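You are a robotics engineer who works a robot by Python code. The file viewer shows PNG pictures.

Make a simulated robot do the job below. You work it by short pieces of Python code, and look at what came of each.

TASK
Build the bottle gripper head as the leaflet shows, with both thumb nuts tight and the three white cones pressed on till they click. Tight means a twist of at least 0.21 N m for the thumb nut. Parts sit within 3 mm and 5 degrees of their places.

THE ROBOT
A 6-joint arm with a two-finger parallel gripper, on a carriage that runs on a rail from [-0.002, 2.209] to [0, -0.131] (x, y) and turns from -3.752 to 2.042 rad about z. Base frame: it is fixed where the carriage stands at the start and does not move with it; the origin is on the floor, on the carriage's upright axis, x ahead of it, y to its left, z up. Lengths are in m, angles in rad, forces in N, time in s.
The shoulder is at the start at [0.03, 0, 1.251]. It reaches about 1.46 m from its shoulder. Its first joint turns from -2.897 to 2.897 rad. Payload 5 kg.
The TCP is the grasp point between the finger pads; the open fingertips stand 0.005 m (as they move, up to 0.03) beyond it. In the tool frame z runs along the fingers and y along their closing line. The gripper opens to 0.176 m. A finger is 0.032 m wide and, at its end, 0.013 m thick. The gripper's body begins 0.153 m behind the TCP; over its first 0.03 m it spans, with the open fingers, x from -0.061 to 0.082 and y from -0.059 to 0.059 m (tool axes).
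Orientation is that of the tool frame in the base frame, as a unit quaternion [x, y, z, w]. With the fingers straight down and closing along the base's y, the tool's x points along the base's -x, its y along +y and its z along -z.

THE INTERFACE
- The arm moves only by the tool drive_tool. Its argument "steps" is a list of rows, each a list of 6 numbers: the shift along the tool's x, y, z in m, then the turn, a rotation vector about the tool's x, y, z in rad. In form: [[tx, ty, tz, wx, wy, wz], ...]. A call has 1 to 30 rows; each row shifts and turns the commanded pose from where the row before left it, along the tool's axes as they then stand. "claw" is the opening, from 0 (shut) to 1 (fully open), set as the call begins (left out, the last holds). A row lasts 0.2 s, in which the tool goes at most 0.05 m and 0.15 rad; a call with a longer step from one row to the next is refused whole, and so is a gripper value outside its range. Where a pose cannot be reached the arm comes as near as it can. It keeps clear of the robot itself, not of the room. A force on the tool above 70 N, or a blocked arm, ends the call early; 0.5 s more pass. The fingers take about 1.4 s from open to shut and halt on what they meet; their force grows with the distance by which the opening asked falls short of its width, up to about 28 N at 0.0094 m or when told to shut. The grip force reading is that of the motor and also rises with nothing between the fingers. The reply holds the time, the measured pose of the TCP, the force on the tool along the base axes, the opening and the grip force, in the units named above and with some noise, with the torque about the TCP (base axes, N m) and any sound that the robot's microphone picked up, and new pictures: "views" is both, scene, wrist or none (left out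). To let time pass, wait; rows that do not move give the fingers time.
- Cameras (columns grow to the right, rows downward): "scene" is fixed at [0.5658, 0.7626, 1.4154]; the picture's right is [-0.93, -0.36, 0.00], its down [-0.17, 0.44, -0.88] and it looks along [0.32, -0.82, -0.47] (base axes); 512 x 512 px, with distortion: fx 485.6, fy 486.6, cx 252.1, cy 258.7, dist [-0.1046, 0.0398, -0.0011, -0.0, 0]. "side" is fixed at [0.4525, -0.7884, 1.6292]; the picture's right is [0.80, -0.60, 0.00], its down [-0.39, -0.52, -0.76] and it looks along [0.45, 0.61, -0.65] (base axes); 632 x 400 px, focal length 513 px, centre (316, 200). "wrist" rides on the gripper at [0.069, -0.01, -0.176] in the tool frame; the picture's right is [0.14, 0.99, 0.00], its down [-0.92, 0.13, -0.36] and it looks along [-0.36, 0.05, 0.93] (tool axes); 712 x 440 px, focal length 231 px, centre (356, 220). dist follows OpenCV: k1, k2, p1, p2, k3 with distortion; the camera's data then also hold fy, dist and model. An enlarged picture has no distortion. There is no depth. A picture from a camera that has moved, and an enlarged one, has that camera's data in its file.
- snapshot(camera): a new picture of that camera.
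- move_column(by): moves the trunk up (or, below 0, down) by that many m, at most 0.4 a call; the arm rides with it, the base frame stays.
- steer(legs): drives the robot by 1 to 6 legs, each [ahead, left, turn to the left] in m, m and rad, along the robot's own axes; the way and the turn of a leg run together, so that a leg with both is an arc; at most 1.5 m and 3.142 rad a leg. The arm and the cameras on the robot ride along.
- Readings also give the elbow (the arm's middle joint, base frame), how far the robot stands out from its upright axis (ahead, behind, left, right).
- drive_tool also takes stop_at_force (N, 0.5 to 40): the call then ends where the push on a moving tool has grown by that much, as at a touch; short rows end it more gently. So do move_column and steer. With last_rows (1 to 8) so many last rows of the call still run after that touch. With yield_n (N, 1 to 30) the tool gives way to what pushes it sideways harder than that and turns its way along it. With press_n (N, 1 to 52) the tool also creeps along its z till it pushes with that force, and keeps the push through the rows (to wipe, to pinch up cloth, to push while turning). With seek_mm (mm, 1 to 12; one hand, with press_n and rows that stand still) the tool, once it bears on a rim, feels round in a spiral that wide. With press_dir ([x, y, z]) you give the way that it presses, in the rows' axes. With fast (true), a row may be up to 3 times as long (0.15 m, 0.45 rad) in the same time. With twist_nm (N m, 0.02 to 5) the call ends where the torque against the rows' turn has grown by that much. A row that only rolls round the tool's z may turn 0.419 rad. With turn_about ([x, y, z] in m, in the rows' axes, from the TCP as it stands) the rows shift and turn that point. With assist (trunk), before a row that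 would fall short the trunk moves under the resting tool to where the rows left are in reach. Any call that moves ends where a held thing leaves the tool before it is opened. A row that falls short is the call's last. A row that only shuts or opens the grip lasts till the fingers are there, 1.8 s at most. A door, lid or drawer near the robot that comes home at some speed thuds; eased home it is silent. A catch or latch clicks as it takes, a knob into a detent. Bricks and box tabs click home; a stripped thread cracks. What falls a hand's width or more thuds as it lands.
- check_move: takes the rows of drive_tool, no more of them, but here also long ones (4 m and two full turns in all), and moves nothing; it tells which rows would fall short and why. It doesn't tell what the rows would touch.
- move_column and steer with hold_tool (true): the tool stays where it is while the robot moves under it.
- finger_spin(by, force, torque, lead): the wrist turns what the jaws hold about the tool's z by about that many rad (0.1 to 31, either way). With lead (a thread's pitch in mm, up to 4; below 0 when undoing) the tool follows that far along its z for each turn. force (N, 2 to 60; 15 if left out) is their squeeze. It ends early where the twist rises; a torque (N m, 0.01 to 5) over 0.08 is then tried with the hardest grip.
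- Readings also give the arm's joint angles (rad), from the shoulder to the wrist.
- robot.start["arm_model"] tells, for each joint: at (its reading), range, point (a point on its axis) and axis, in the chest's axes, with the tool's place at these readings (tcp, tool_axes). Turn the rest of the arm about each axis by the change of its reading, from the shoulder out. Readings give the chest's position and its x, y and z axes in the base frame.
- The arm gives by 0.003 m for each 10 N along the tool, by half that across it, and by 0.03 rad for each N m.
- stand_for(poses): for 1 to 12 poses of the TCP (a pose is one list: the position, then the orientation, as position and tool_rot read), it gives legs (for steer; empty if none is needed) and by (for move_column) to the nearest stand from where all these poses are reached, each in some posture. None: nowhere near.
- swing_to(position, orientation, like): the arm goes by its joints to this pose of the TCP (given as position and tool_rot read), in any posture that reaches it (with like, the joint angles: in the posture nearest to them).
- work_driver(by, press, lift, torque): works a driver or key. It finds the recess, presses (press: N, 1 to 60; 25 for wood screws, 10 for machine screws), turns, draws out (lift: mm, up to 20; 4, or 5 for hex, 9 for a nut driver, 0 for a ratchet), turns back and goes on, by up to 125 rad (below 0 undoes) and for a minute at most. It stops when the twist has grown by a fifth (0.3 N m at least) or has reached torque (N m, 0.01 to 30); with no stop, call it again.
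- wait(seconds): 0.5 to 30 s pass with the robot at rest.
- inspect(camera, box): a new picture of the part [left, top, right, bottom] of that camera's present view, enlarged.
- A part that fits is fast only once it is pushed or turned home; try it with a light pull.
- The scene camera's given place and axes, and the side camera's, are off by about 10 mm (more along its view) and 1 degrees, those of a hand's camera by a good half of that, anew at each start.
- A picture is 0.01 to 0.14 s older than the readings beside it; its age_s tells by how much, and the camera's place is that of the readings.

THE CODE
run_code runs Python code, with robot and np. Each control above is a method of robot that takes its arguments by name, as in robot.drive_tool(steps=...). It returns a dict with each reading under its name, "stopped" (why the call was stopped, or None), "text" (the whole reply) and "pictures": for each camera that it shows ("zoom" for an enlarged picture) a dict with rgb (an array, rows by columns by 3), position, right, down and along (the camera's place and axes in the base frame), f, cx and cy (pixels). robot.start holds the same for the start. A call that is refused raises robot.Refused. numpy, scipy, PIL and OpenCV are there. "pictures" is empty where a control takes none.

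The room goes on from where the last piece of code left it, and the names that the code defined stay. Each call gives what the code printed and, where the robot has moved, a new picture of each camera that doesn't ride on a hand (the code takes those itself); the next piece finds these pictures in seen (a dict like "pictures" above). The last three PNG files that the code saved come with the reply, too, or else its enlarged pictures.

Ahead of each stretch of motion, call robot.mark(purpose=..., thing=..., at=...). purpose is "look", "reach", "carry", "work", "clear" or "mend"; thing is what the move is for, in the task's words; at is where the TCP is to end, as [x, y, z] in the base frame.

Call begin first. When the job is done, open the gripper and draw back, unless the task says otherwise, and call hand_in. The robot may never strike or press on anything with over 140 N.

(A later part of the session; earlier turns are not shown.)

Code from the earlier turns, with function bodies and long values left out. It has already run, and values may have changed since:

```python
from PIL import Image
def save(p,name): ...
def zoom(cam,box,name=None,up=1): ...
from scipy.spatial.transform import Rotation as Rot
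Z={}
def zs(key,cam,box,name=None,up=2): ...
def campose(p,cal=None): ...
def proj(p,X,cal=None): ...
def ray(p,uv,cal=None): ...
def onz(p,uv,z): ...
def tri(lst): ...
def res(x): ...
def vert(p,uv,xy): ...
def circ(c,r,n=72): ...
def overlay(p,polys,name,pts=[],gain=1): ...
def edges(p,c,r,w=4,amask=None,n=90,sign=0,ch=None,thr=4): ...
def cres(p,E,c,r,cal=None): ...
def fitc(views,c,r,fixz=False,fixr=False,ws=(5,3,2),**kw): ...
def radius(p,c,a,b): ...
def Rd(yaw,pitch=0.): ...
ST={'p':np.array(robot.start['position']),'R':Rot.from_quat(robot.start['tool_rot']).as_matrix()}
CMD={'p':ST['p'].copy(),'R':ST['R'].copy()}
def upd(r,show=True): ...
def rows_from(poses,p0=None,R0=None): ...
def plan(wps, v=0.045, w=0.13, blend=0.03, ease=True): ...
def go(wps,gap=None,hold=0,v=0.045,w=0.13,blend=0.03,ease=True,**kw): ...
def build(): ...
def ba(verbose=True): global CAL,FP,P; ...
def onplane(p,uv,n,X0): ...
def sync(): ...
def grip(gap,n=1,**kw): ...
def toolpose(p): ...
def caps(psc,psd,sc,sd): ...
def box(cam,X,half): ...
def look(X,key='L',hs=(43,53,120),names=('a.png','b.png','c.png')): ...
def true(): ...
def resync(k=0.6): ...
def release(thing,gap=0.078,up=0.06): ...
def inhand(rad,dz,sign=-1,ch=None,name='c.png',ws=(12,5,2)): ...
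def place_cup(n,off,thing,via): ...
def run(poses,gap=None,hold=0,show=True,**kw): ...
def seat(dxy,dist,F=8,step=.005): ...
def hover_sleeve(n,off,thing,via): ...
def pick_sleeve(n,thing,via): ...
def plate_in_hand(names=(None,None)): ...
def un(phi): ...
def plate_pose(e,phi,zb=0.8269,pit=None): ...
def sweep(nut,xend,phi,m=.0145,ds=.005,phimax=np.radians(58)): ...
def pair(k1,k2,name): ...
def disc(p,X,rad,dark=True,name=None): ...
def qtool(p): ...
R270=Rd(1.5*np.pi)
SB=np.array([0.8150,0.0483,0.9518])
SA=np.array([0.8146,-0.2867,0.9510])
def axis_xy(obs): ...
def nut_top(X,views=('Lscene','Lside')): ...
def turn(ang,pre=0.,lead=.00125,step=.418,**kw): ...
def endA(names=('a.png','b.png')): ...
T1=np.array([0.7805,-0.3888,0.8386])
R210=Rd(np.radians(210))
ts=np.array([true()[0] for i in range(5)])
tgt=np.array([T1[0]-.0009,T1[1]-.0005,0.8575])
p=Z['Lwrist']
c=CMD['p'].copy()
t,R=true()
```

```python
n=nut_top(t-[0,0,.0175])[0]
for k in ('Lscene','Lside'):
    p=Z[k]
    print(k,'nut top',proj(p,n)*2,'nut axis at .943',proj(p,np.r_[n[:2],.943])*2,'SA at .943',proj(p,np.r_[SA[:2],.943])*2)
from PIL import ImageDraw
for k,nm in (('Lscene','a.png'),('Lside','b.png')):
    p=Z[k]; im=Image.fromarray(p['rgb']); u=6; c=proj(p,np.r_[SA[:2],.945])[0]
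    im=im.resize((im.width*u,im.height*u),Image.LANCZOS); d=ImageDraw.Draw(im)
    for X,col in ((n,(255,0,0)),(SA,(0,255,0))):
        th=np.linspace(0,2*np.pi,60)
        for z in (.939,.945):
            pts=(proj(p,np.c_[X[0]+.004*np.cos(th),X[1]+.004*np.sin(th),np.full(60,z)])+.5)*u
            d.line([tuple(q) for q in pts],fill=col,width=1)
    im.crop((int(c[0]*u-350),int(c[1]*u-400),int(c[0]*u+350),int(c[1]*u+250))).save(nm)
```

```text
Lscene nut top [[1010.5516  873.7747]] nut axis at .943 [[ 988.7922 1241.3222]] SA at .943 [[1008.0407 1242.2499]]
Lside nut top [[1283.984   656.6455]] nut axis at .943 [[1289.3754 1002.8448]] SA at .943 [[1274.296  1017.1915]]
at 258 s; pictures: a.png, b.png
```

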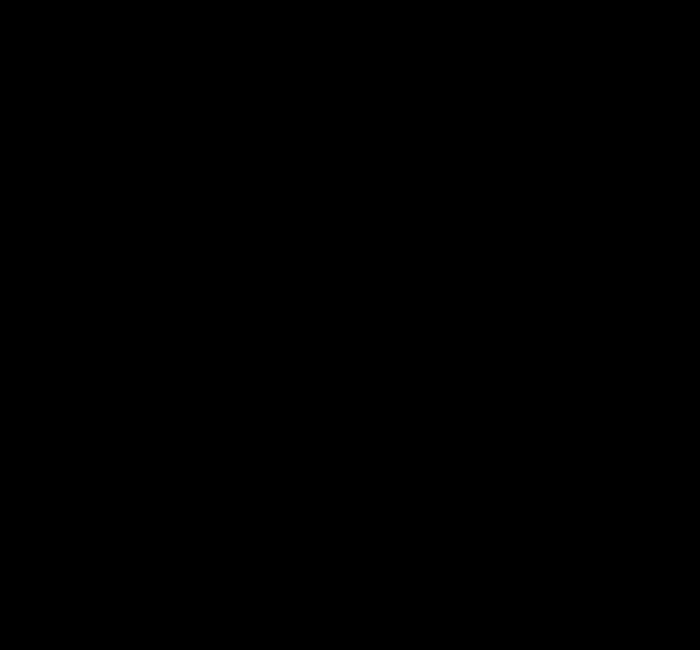

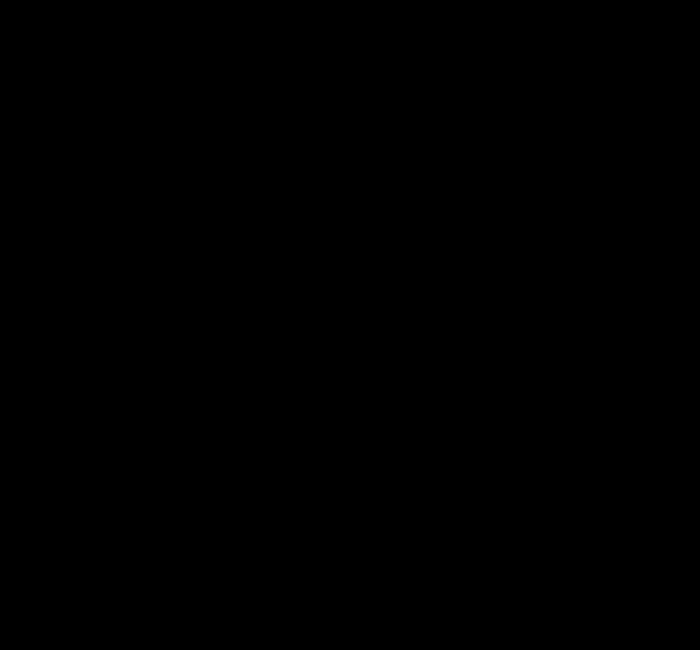

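```python
a=CMD['p']+[-.0014,-.0003,0]
r=run([(a-[0,0,z],R270) for z in (.0015,.003,.005,.007,.009,.0105,.012,.013)],stop_at_force=4)
t=true()[0]; print(t, CMD['p'])
look(SA+[0,0,.004],hs=(30,40,0)); print(nut_top(t-[0,0,.0175]))
print(ST['r']['joint angles'])
```

```text
t 259.8 p [ 0.8146 -0.2875  0.9768] F [-0.5, 0.6, 0.2] T [0.0, -0.01, 0.0] gap 0.029 gf 27.7 stop: stopped in row 8: the force on the tool changed by as much as was asked; the commanded pose now lies on the row's line, as far along as the tool got []
[ 0.8157 -0.2868  0.9765] [ 0.8127 -0.287   0.9765]
(array([ 0.8146, -0.2868,  0.959 ]), np.float64(0.004299993934262128), np.float64(0.050469640840716465), [90, 79])
[0.353, 0.833, 0.0, 1.651, 0.005, 0.653, -1.927]
at 260 s; pictures: scene, side, a.png, b.png
```

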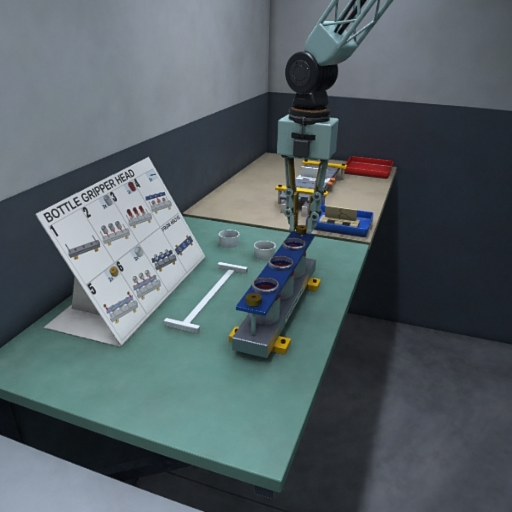

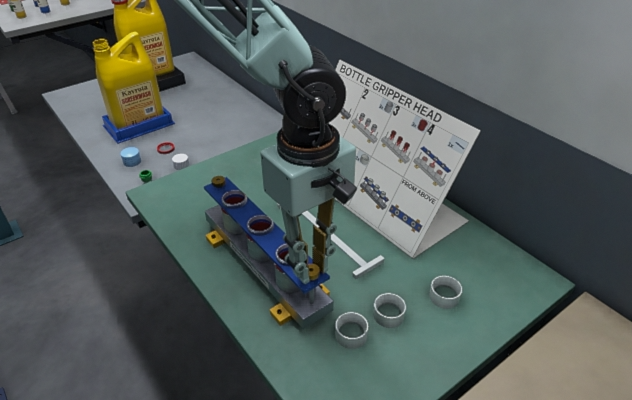

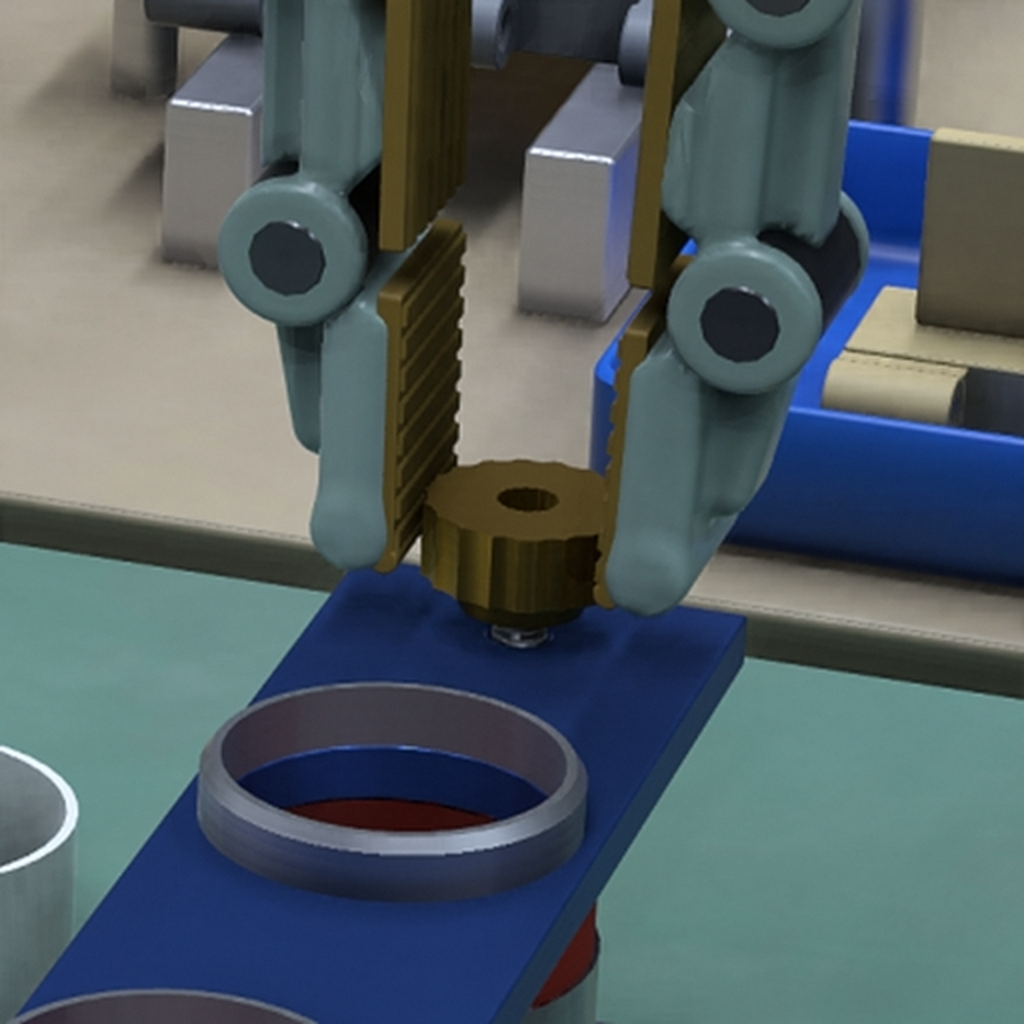

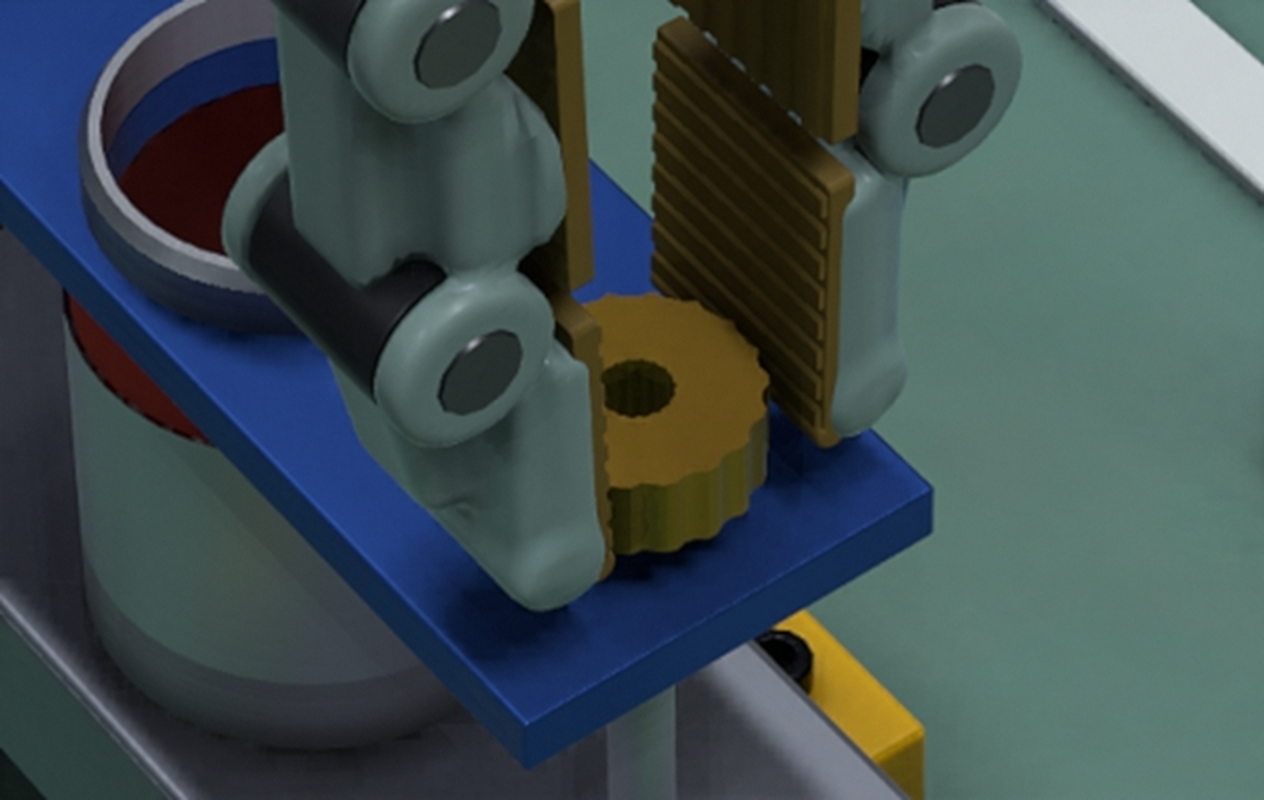

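```python
robot.mark(purpose='work',thing='second thumb nut',at=[SA[0],SA[1],0.9725])
r=turn(4.6,pre=.0012,twist_nm=.15)
t=true()[0]; print(t, CMD['p'], r['joint angles'])
look(SA+[0,0,.004],hs=(30,40,0)); print(nut_top(np.r_[SA[:2],.958]))
```

```text
t 263.3 p [ 0.8156 -0.2874  0.9757] F [-1.1, -5.4, 3.3] T [-0.1, 0.1, 0.01] gap 0.029 gf 27.9 stop: None []
[ 0.8137 -0.2881  0.9753] [ 0.8127 -0.287   0.9744] [0.349, 0.833, 0.0, 1.655, -0.009, 0.644, 2.686]
(array([ 0.7886, -0.3242,  1.0086]), np.float64(0.004300001652055303), np.float64(0.13466275076434892), [31, 15])
at 263 s; pictures: scene, side, a.png, b.png
```

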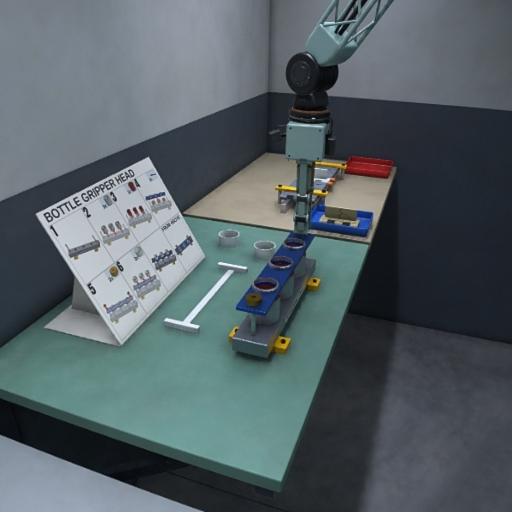

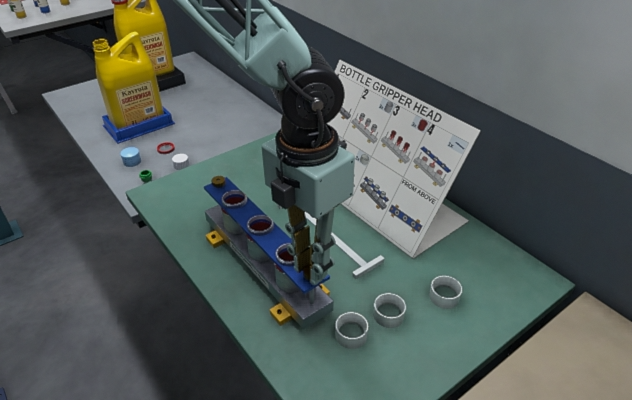

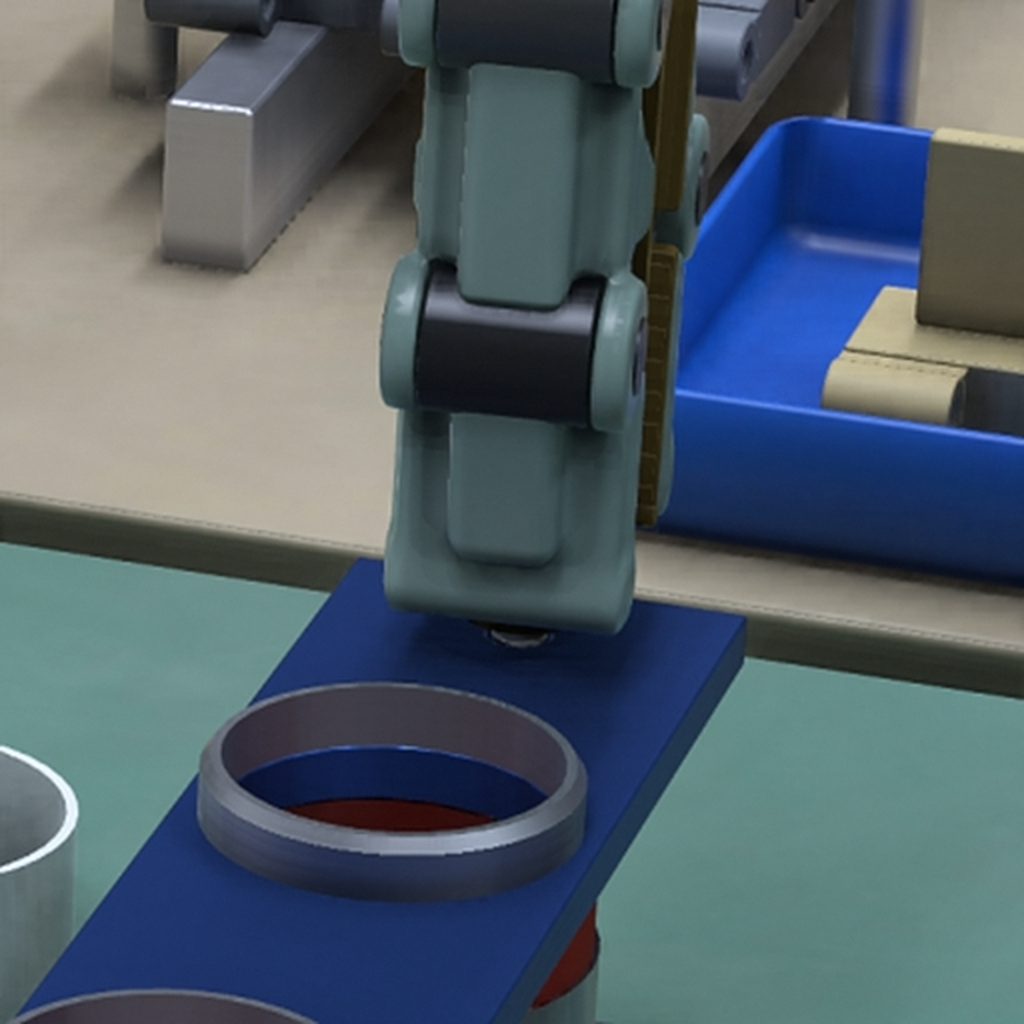

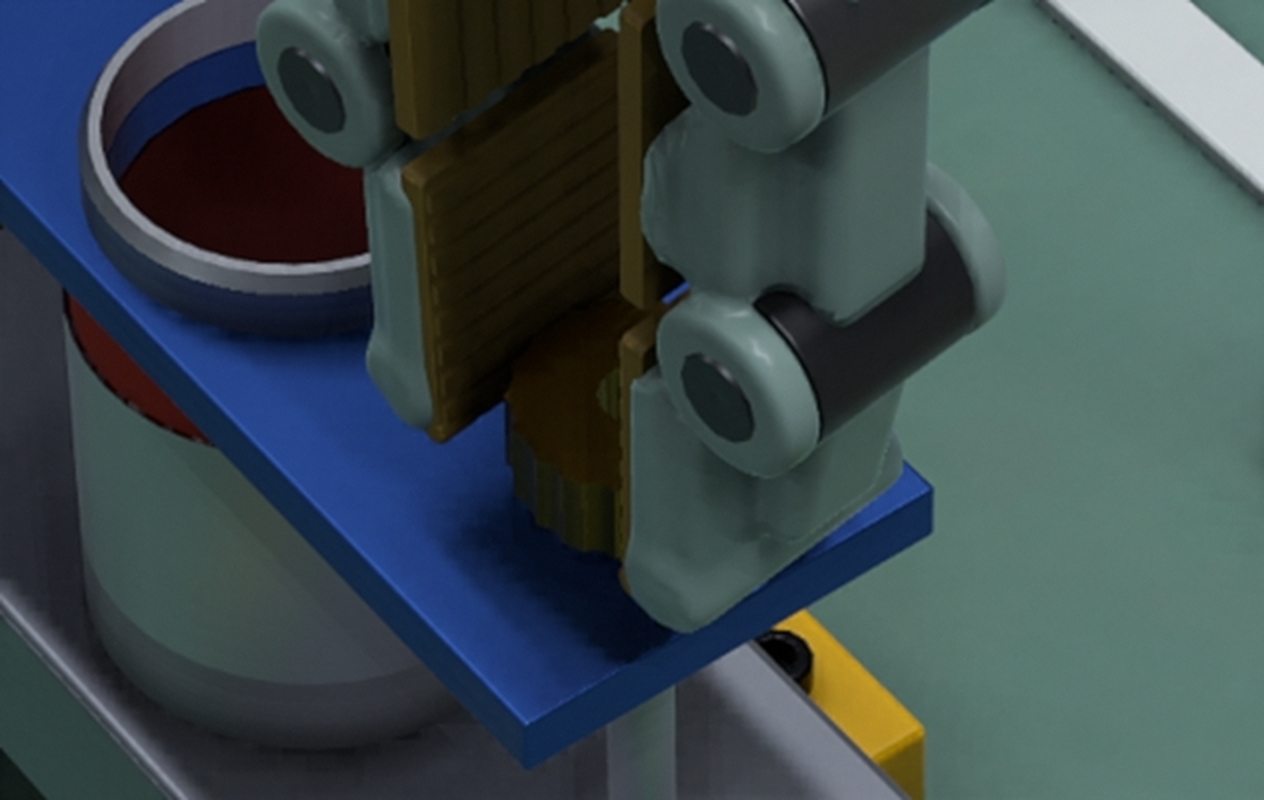

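```python
def tposes(ang,lead=.00125,dp=(0,0,0),step=.418,wait=0):
    n=int(np.ceil(abs(ang)/step)); da=ang/n; p=CMD['p'].copy(); R=CMD['R'].copy(); poses=[(p.copy(),R)]*wait
    for i in range(n):
        p=p-[0,0,lead*da/(2*np.pi)]+np.array(dp)/n; R=R@Rot.from_rotvec([0,0,da]).as_matrix(); poses.append((p.copy(),R))
    return poses
def back(ang,dp=(0,0,0)):
    return run(tposes(-ang,lead=0,dp=dp,wait=1),gap=.037)
def fwd(ang,gap=.024,tw=.12,step=.418):
    run([],gap=gap,hold=2,show=False)
    return run(tposes(ang,step=step),twist_nm=tw)
back(5.2,dp=(.0003,-.0003,.001))
print(ST['r']['joint angles'])
look(SA+[0,0,.004],hs=(30,40,0)); print(nut_top(np.r_[SA[:2],.958]))
r=fwd(5.2); print(r['joint angles'],CMD['p'])
```

```text
t 268.0 p [ 0.8163 -0.2864  0.9768] F [-0.2, 0.2, 0.3] T [0.06, 0.05, -0.02] gap 0.0373 gf 0.0 stop: None []
[0.351, 0.833, 0.0, 1.653, -0.002, 0.649, -2.527]
(array([ 0.8144, -0.2861,  0.9585]), np.float64(0.004299994431020779), np.float64(0.045775499731508414), [90, 38])
t 272.8 p [ 0.8144 -0.2877  0.9756] F [3.1, -4.6, 0.5] T [-0.13, -0.12, 0.03] gap 0.0278 gf 10.4 stop: None []
[0.351, 0.834, 0.0, 1.655, -0.002, 0.644, 2.681] [ 0.813  -0.2873  0.9744]
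at 273 s; pictures: scene, side, a.png, b.png
```

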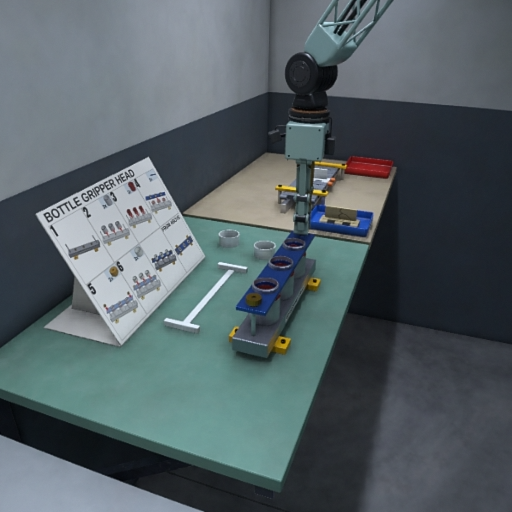

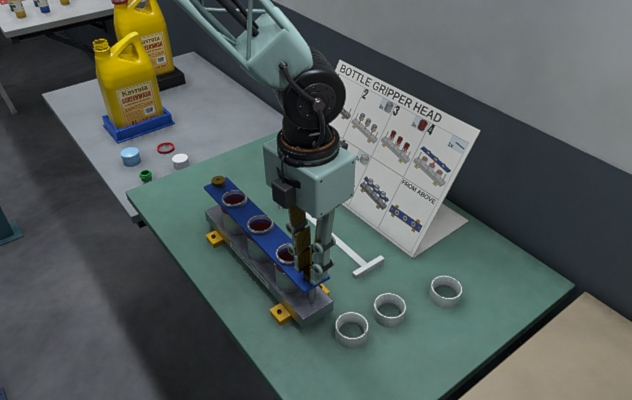

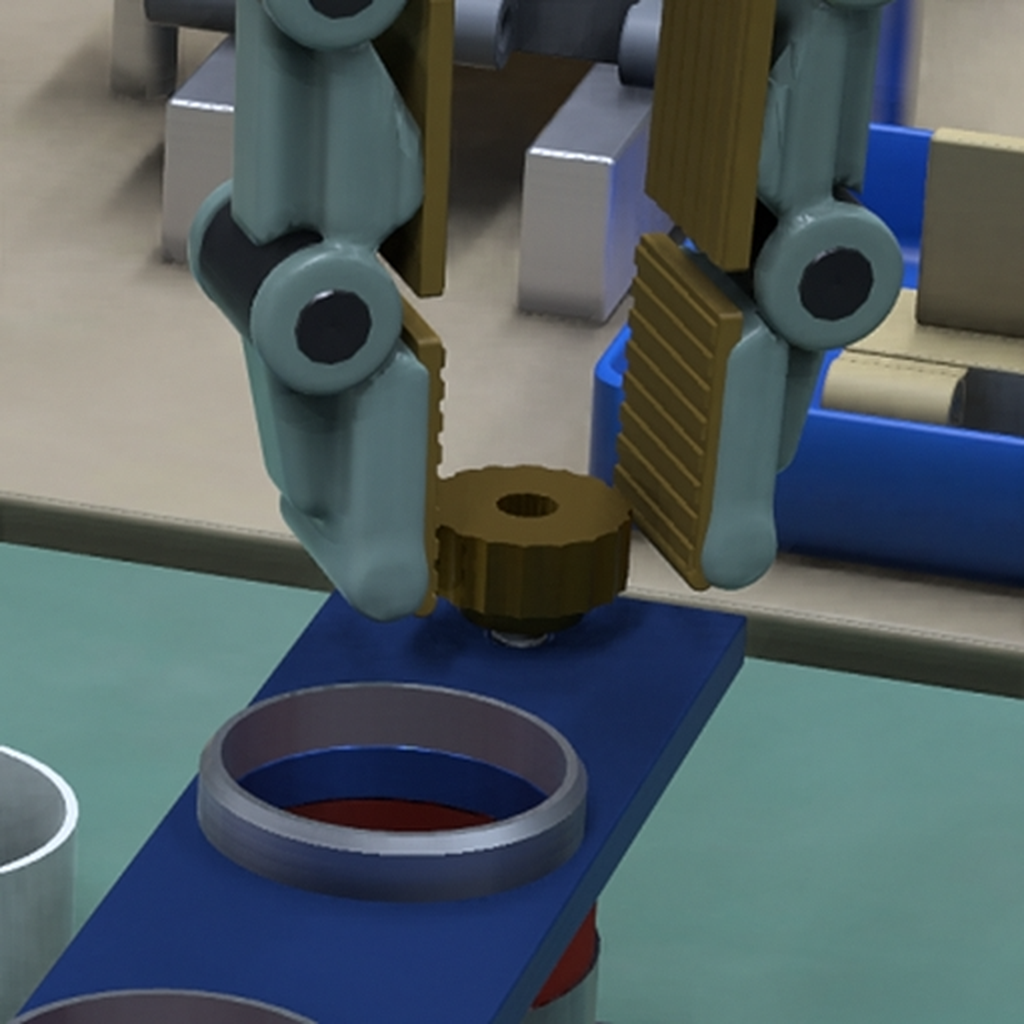

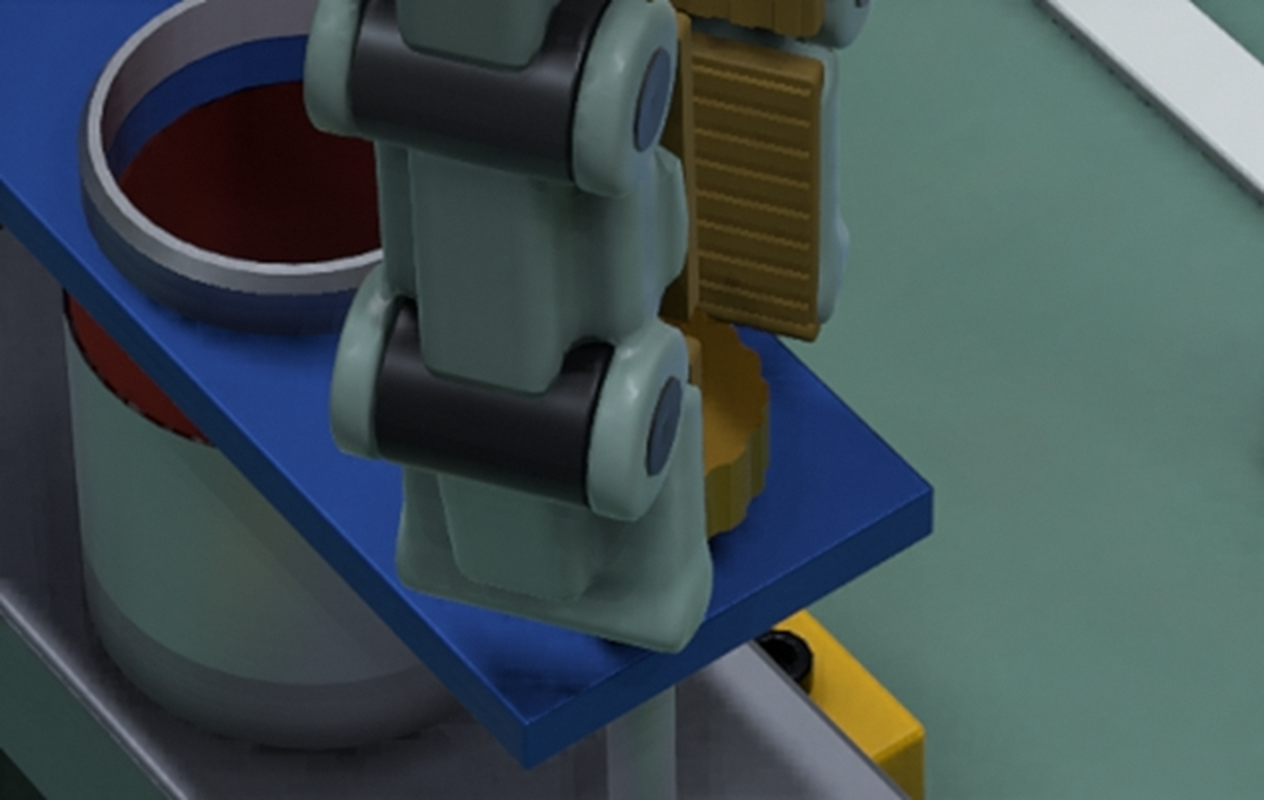

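```python
def nutz(S,z0,key='Lscene'):
    p=Z[key]; c=fitc([p],np.r_[S[:2],z0],.0043,fixz=True,fixr=True,ws=(8,4,3),sign=1,ch=(1,.5,0))[0]
    uv=proj(p,c)[0]; zs_=np.arange(z0-.01,z0+.01,.00005); e=[np.linalg.norm(proj(p,np.r_[S[:2],z])[0]-uv) for z in zs_]
    return round(zs_[np.argmin(e)],5),round(min(e),1)
print('before',nutz(SA,.958))
z0=.957
for i in range(2):
    back(5.2,dp=(0,-.0002,.0003))
    look(SA+[0,0,.004],hs=(30,0,0)); z0=nutz(SA,z0)[0]; print('nut top',z0); z0-=.001
    r=fwd(5.2); print(r['joint angles'],CMD['p'])
    if r['stopped']: break
look(SA+[0,0,.004],hs=(30,40,0)); zs('pl','scene',box('scene',np.array([.8146,-.12,.93]),90),'c.png');
```

```text
before (np.float64(0.95815), np.float64(0.1))
t 277.7 p [ 0.815  -0.2873  0.9747] F [0.1, 0.0, -0.2] T [0.03, 0.03, 0.0] gap 0.0366 gf 0.0 stop: None []
nut top 0.95715
t 282.3 p [ 0.8156 -0.2874  0.973 ] F [-1.4, -3.0, -1.1] T [-0.14, -0.39, 0.05] gap 0.028 gf 11.0 stop: None []
[0.349, 0.838, 0.0, 1.648, -0.009, 0.653, 2.686] [ 0.813  -0.2875  0.9736]
t 286.8 p [ 0.8139 -0.2871  0.9736] F [-1.0, 0.1, -1.0] T [0.02, 0.04, 0.0] gap 0.0368 gf 0.0 stop: None []
nut top 0.9561
t 291.5 p [ 0.8147 -0.2879  0.9729] F [2.0, -2.7, 0.5] T [-0.11, 0.01, -0.03] gap 0.028 gf 10.8 stop: None []
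[0.351, 0.836, 0.0, 1.656, -0.002, 0.639, 2.684] [ 0.813  -0.2877  0.9729]
at 291 s; pictures: scene, side, a.png, b.png, c.png
```

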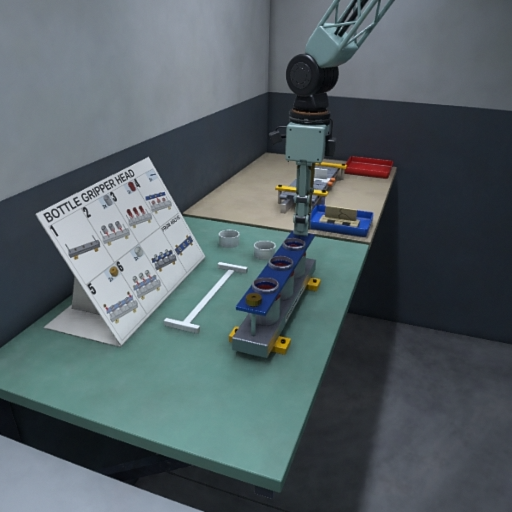

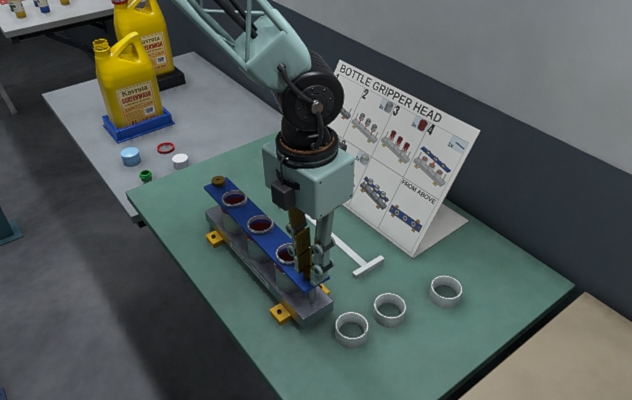

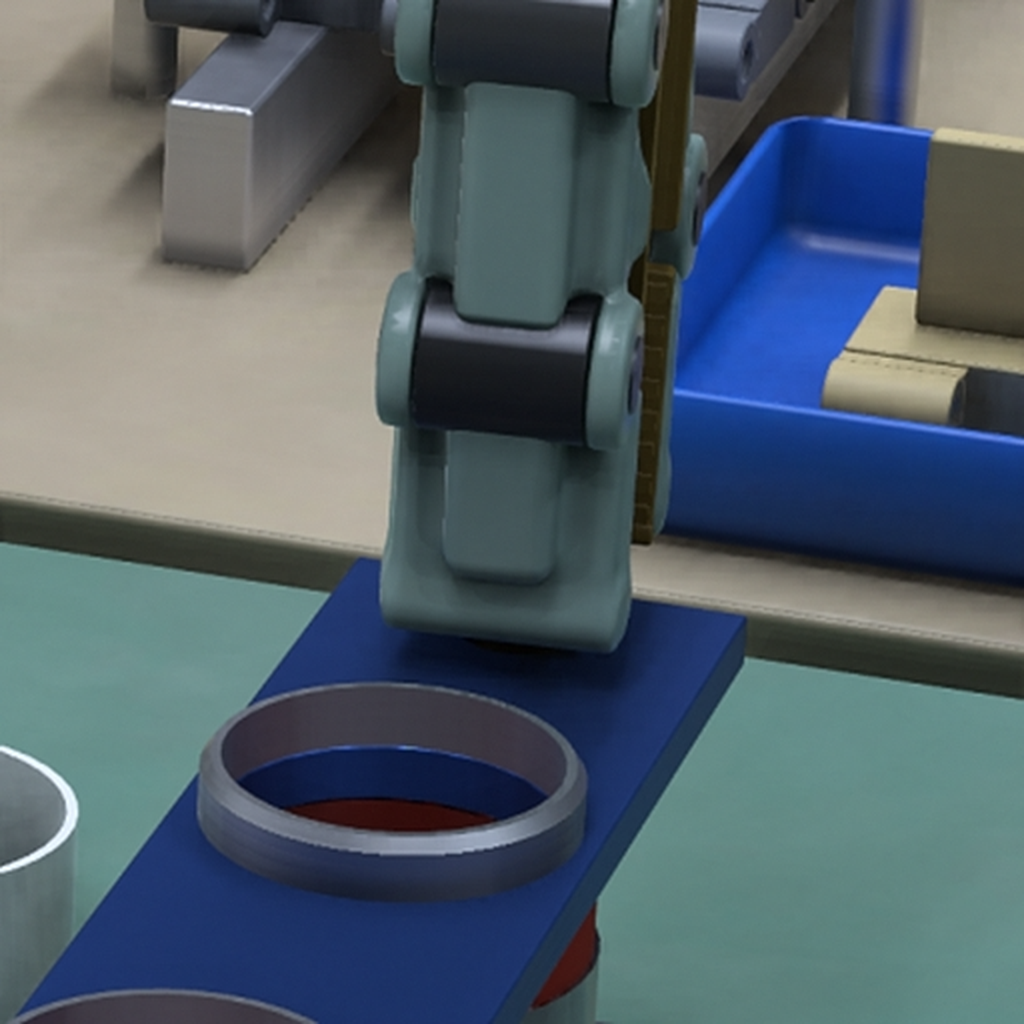

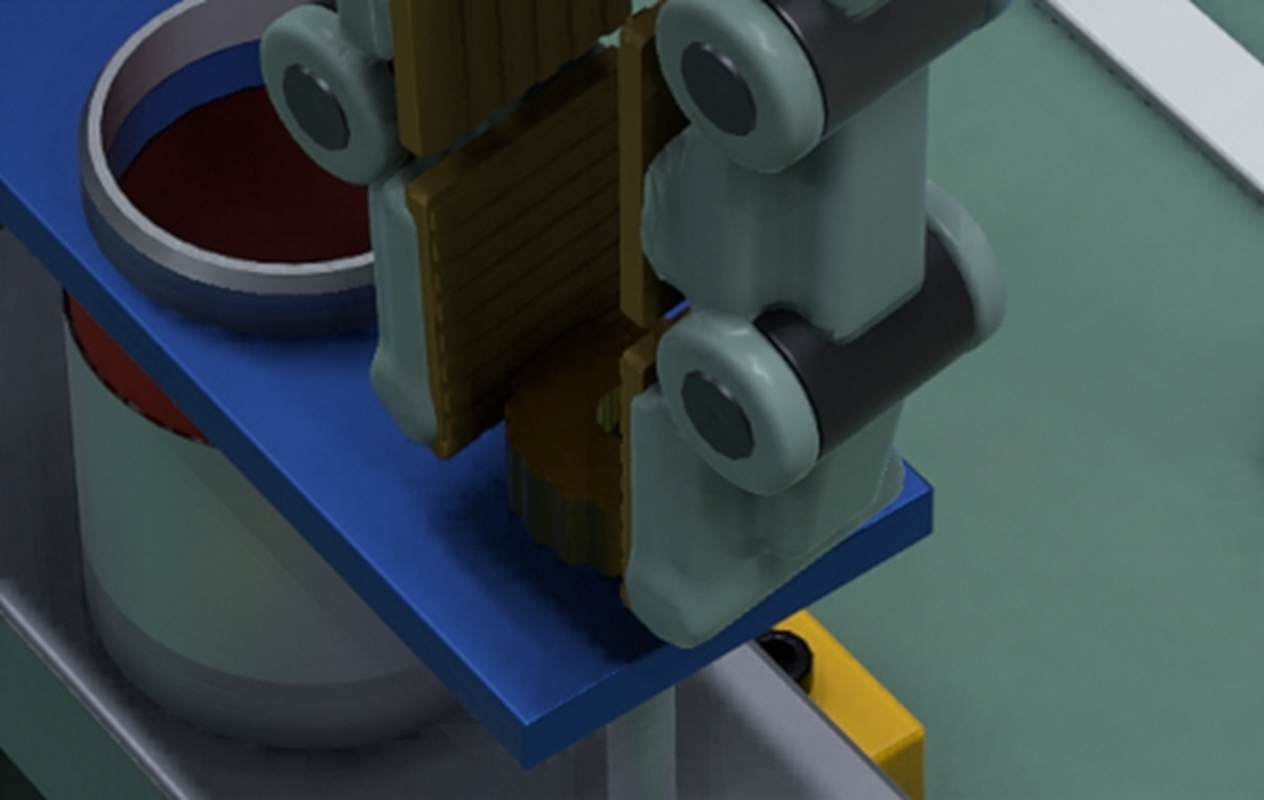

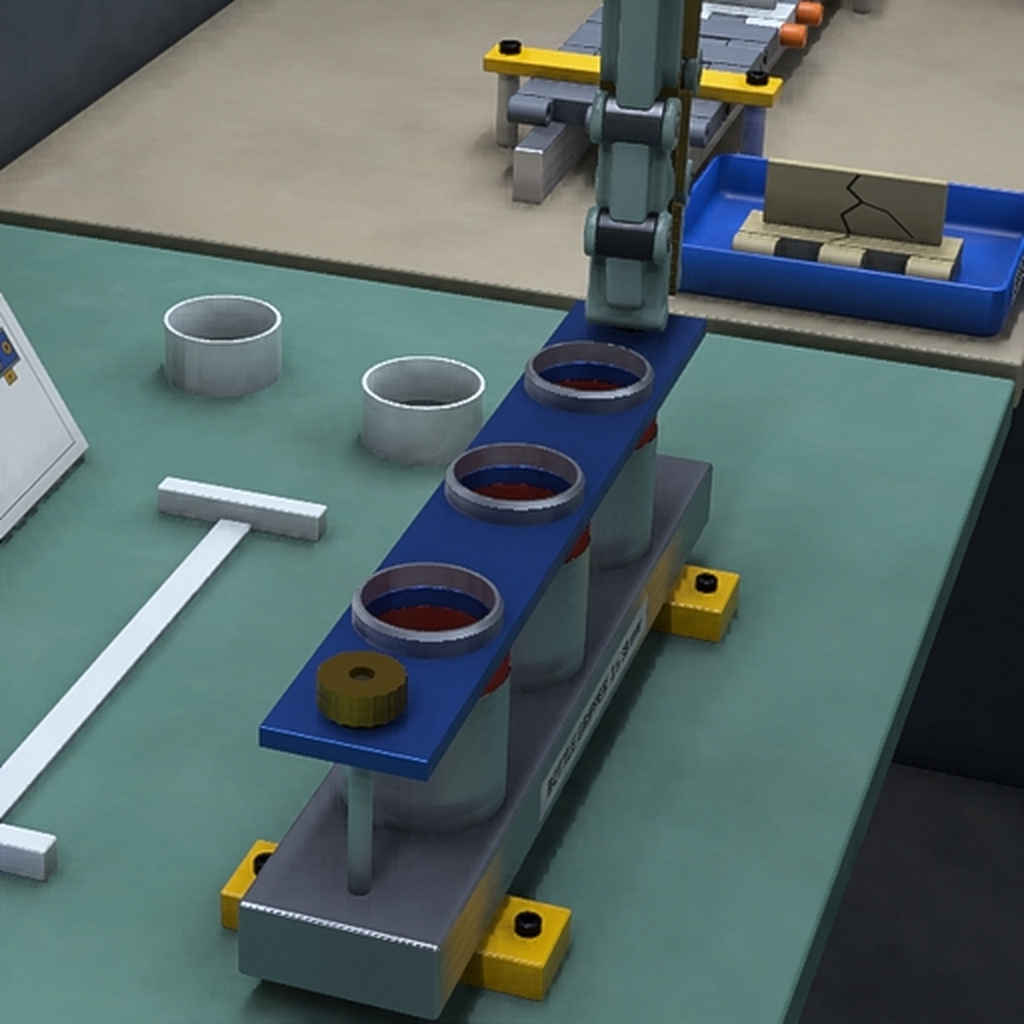

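```python
look(SB+[0,0,.004],hs=(30,0,0)); print('B',nutz(SB,.9554))
back(5.2,dp=(0,-.0002,.0003))
look(SA+[0,0,.004],hs=(30,0,0)); print('nut top',nutz(SA,.955))
r=fwd(5.2,gap=.021,tw=.15,step=.21); print(r['joint angles'],CMD['p']); print(r['text'])
look(SA+[0,0,.004],hs=(30,40,0)); zs('pl','scene',box('scene',np.array([.8146,-.12,.93]),90),'c.png');
```

```text
B (np.float64(0.9552), np.float64(1.1))
t 295.7 p [ 0.8159 -0.2862  0.9721] F [0.4, -0.3, -0.8] T [0.01, 0.03, -0.02] gap 0.0367 gf 0.0 stop: None []
nut top (np.float64(0.95505), np.float64(0.4))
t 302.9 p [ 0.8142 -0.2873  0.9714] F [-0.4, -1.6, 0.5] T [-0.02, -0.01, -0.09] gap 0.028 gf 16.6 stop: stopped in row 25: the torque grew by the amount asked; the commanded pose is now the measured one []
[0.349, 0.838, 0.0, 1.656, -0.01, 0.639, 2.522] [ 0.8133 -0.2874  0.9706]
time_s: 302.9
position: [0.8142, -0.2873, 0.9714]
tool_rot: [0.99, 0.139, 0.002, 0.005]
ft_force: [-0.4, -1.6, 0.5]
ft_torque: [-0.02, -0.01, -0.09]
finger_gap: 0.028
finger_force: 16.6
joint angles: [0.349, 0.838, 0.0, 1.656, -0.01, 0.639, 2.522]
elbow: [0.5143, -0.1749, 1.6511]
joints allow a turn about the tool's z of: [0.349, -5.411]
trunk travel left (down, up): [-0.218, 0.132]
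robot x, y, heading: [-0.0004, -0.0018, 0.001]
stands out: [0.899, 0.247, 2.439, 0.361]
chest position: [-0.0004, -0.0, 1.2518]
chest axes: [[1.0, 0.0001, 0.0], [-0.0001, 1.0, 0.0001], [0.0, -0.0001, 1.0]]
stopped in row 25: the torque grew by the amount asked; the commanded pose is now the measured one
at 303 s; pictures: scene, side, a.png, b.png, c.png
```

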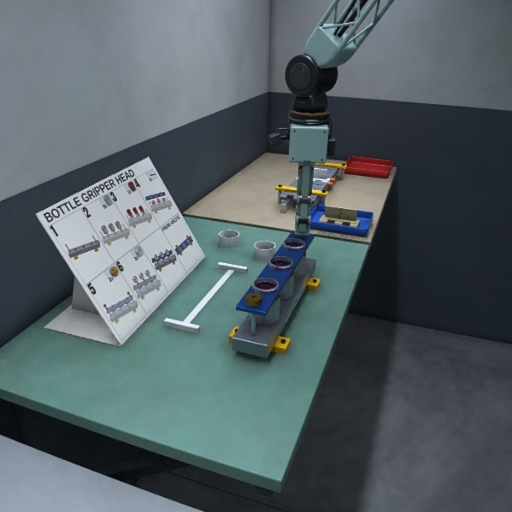

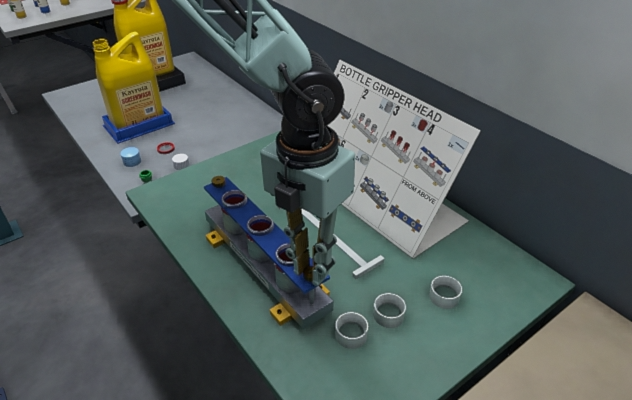

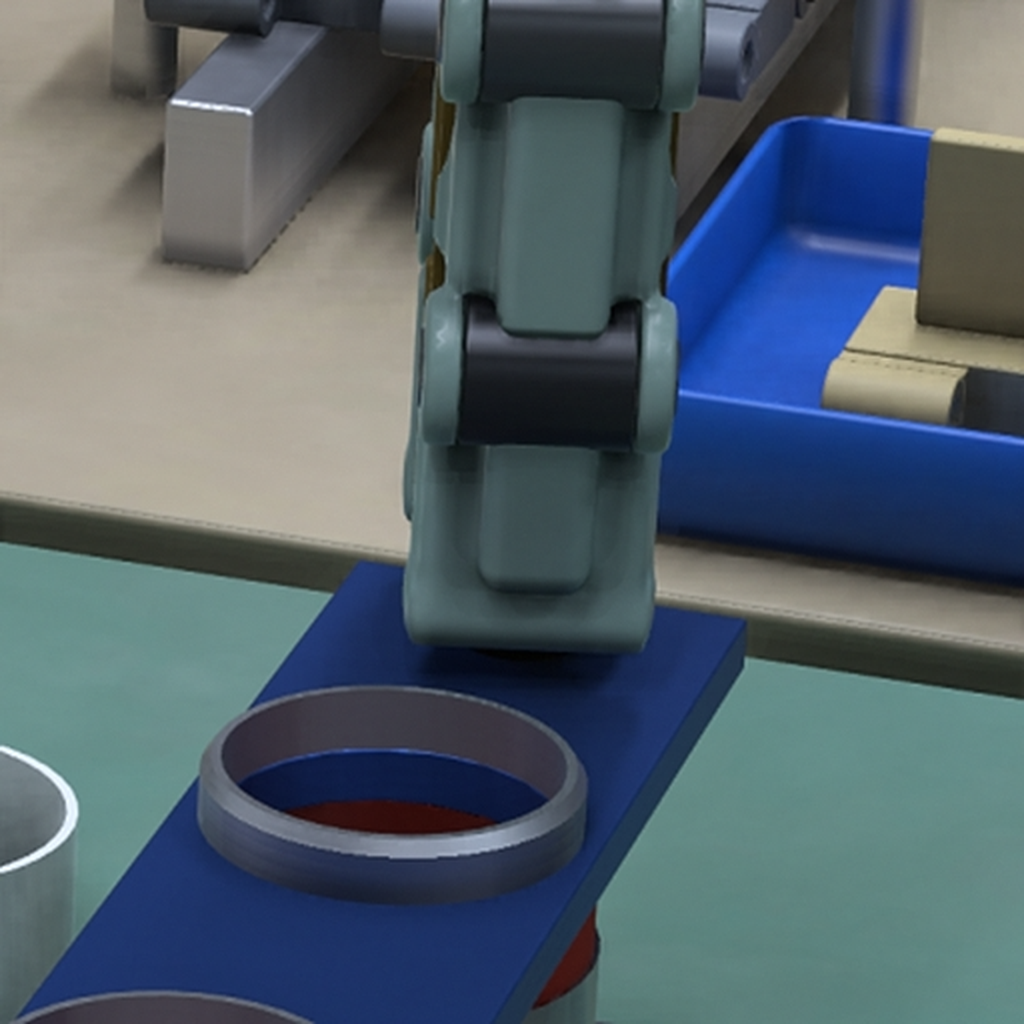

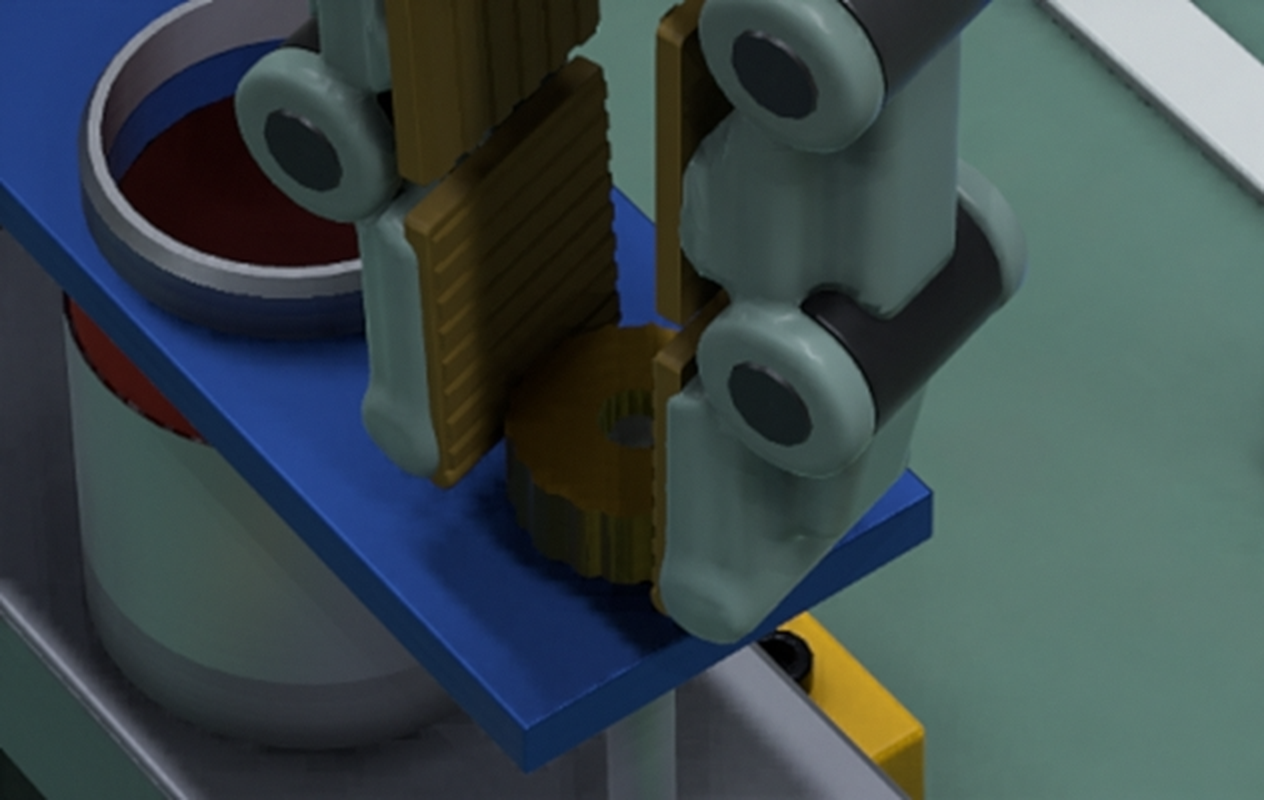

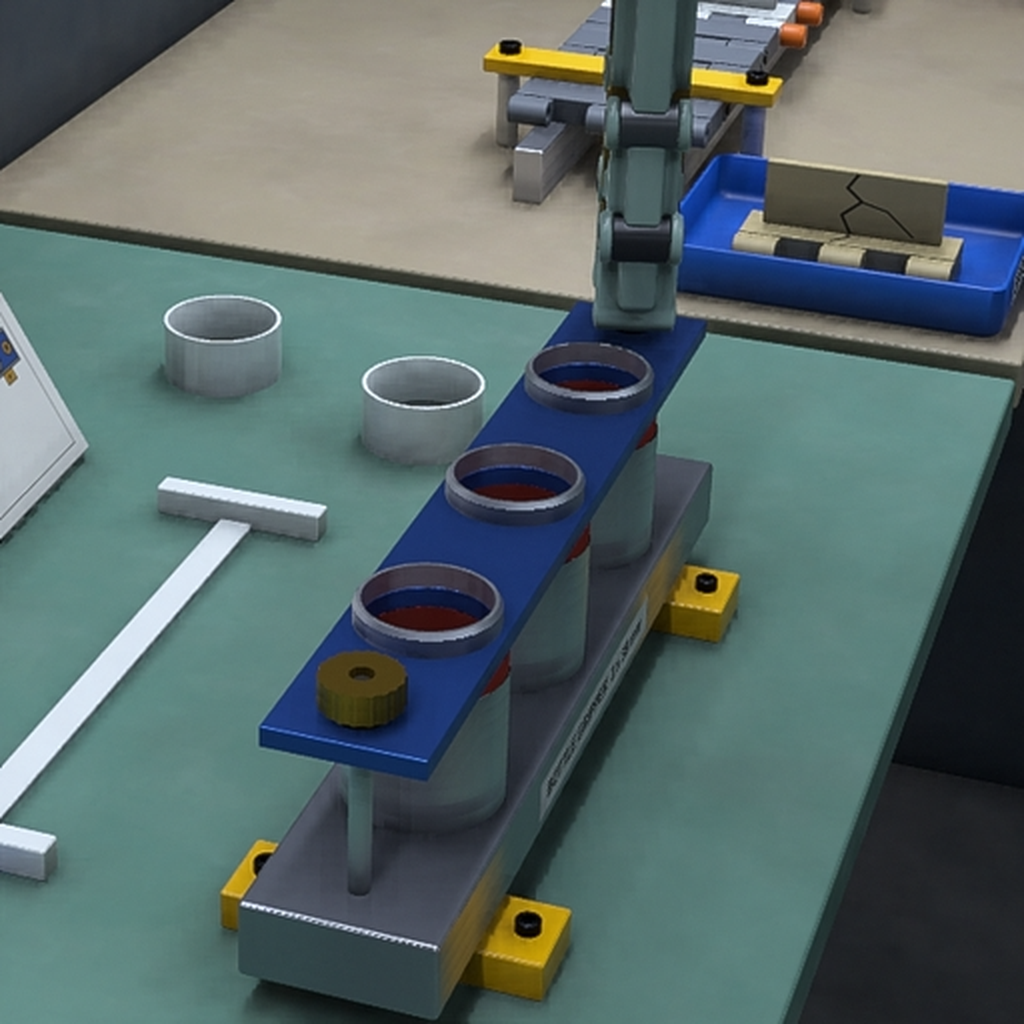

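```python
def yaw_of(R): return np.arctan2(R[1,0],R[0,0])
CMD['R']=ST['R'].copy() if False else CMD['R']
print(np.degrees(yaw_of(CMD['R'])), CMD['p'], ST['p'], np.round(CMD['R'][:,2],4))
# back to yaw 160 deg, upright, on the stud's axis
y0=yaw_of(CMD['R']); y1=np.radians(160); n=int(np.ceil((y1-y0)/.41))
p1=np.array([.8130,-.2877,.9715]); p0=CMD['p'].copy()
poses=[(p0,CMD['R'])]+[(p0+(p1-p0)*(i+1)/n,Rd(y0+(y1-y0)*(i+1)/n)) for i in range(n)]
print(np.round(rows_from(poses),4))
```

```text
16.04673356899315 [ 0.8133 -0.2874  0.9706] [ 0.8142 -0.2873  0.9714] [ 0.0082 -0.006  -0.9999]
[[ 0.      0.      0.      0.      0.      0.    ]
 [-0.      0.     -0.0001  0.009  -0.0047 -0.3589]
 [-0.0001  0.     -0.0001  0.      0.     -0.3589]
 [-0.0001 -0.     -0.0001  0.      0.     -0.3589]
 [-0.0001 -0.     -0.0001  0.      0.     -0.3589]
 [-0.     -0.     -0.0001  0.      0.     -0.3589]
 [-0.     -0.0001 -0.0001  0.      0.     -0.3589]
 [ 0.     -0.0001 -0.0001  0.      0.     -0.3589]]
at 303 s; pictures: none, as the robot has not moved
```

```python
run(poses,gap=.037)
look(SA+[0,0,.004],hs=(30,40,60))
t,R=true(); print(t,np.round(R[:,2],4),'nut rel',R.T@(disc(Z['Lwrist'],np.r_[SA[:2],.9541],.0043)[0]-t)*1e3)
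run([],gap=0,hold=2)
r=run(tposes(1.2,step=.0415),twist_nm=.30); print(r['joint angles'],np.degrees(yaw_of(CMD['R'])))
look(SA+[0,0,.004],hs=(30,40,60))
```

```text
t 305.6 p [ 0.8146 -0.2883  0.9743] F [-0.2, 0.7, 0.1] T [-0.05, -0.06, 0.0] gap 0.0368 gf 0.0 stop: None []
[ 0.8134 -0.2874  0.973 ] [-0.0017 -0.0012 -1.    ] nut rel [-1.1815  0.951  18.8977]
t 307.0 p [ 0.815  -0.2879  0.9741] F [0.0, 0.6, 0.2] T [0.01, -0.02, 0.04] gap 0.0289 gf 27.6 stop: None ['mean force: [0.02, 0.27, 0.05]']
t 315.5 p [ 0.8155 -0.288   0.9738] F [0.8, 0.5, 0.3] T [0.0, -0.03, -0.06] gap 0.028 gf 27.7 stop: stopped in row 27: the torque grew by the amount asked; the commanded pose is now the measured one []
[0.351, 0.84, 0.0, 1.648, -0.003, 0.653, 1.016] 101.95035009332611
at 316 s; pictures: scene, side, a.png, b.png, c.png
```

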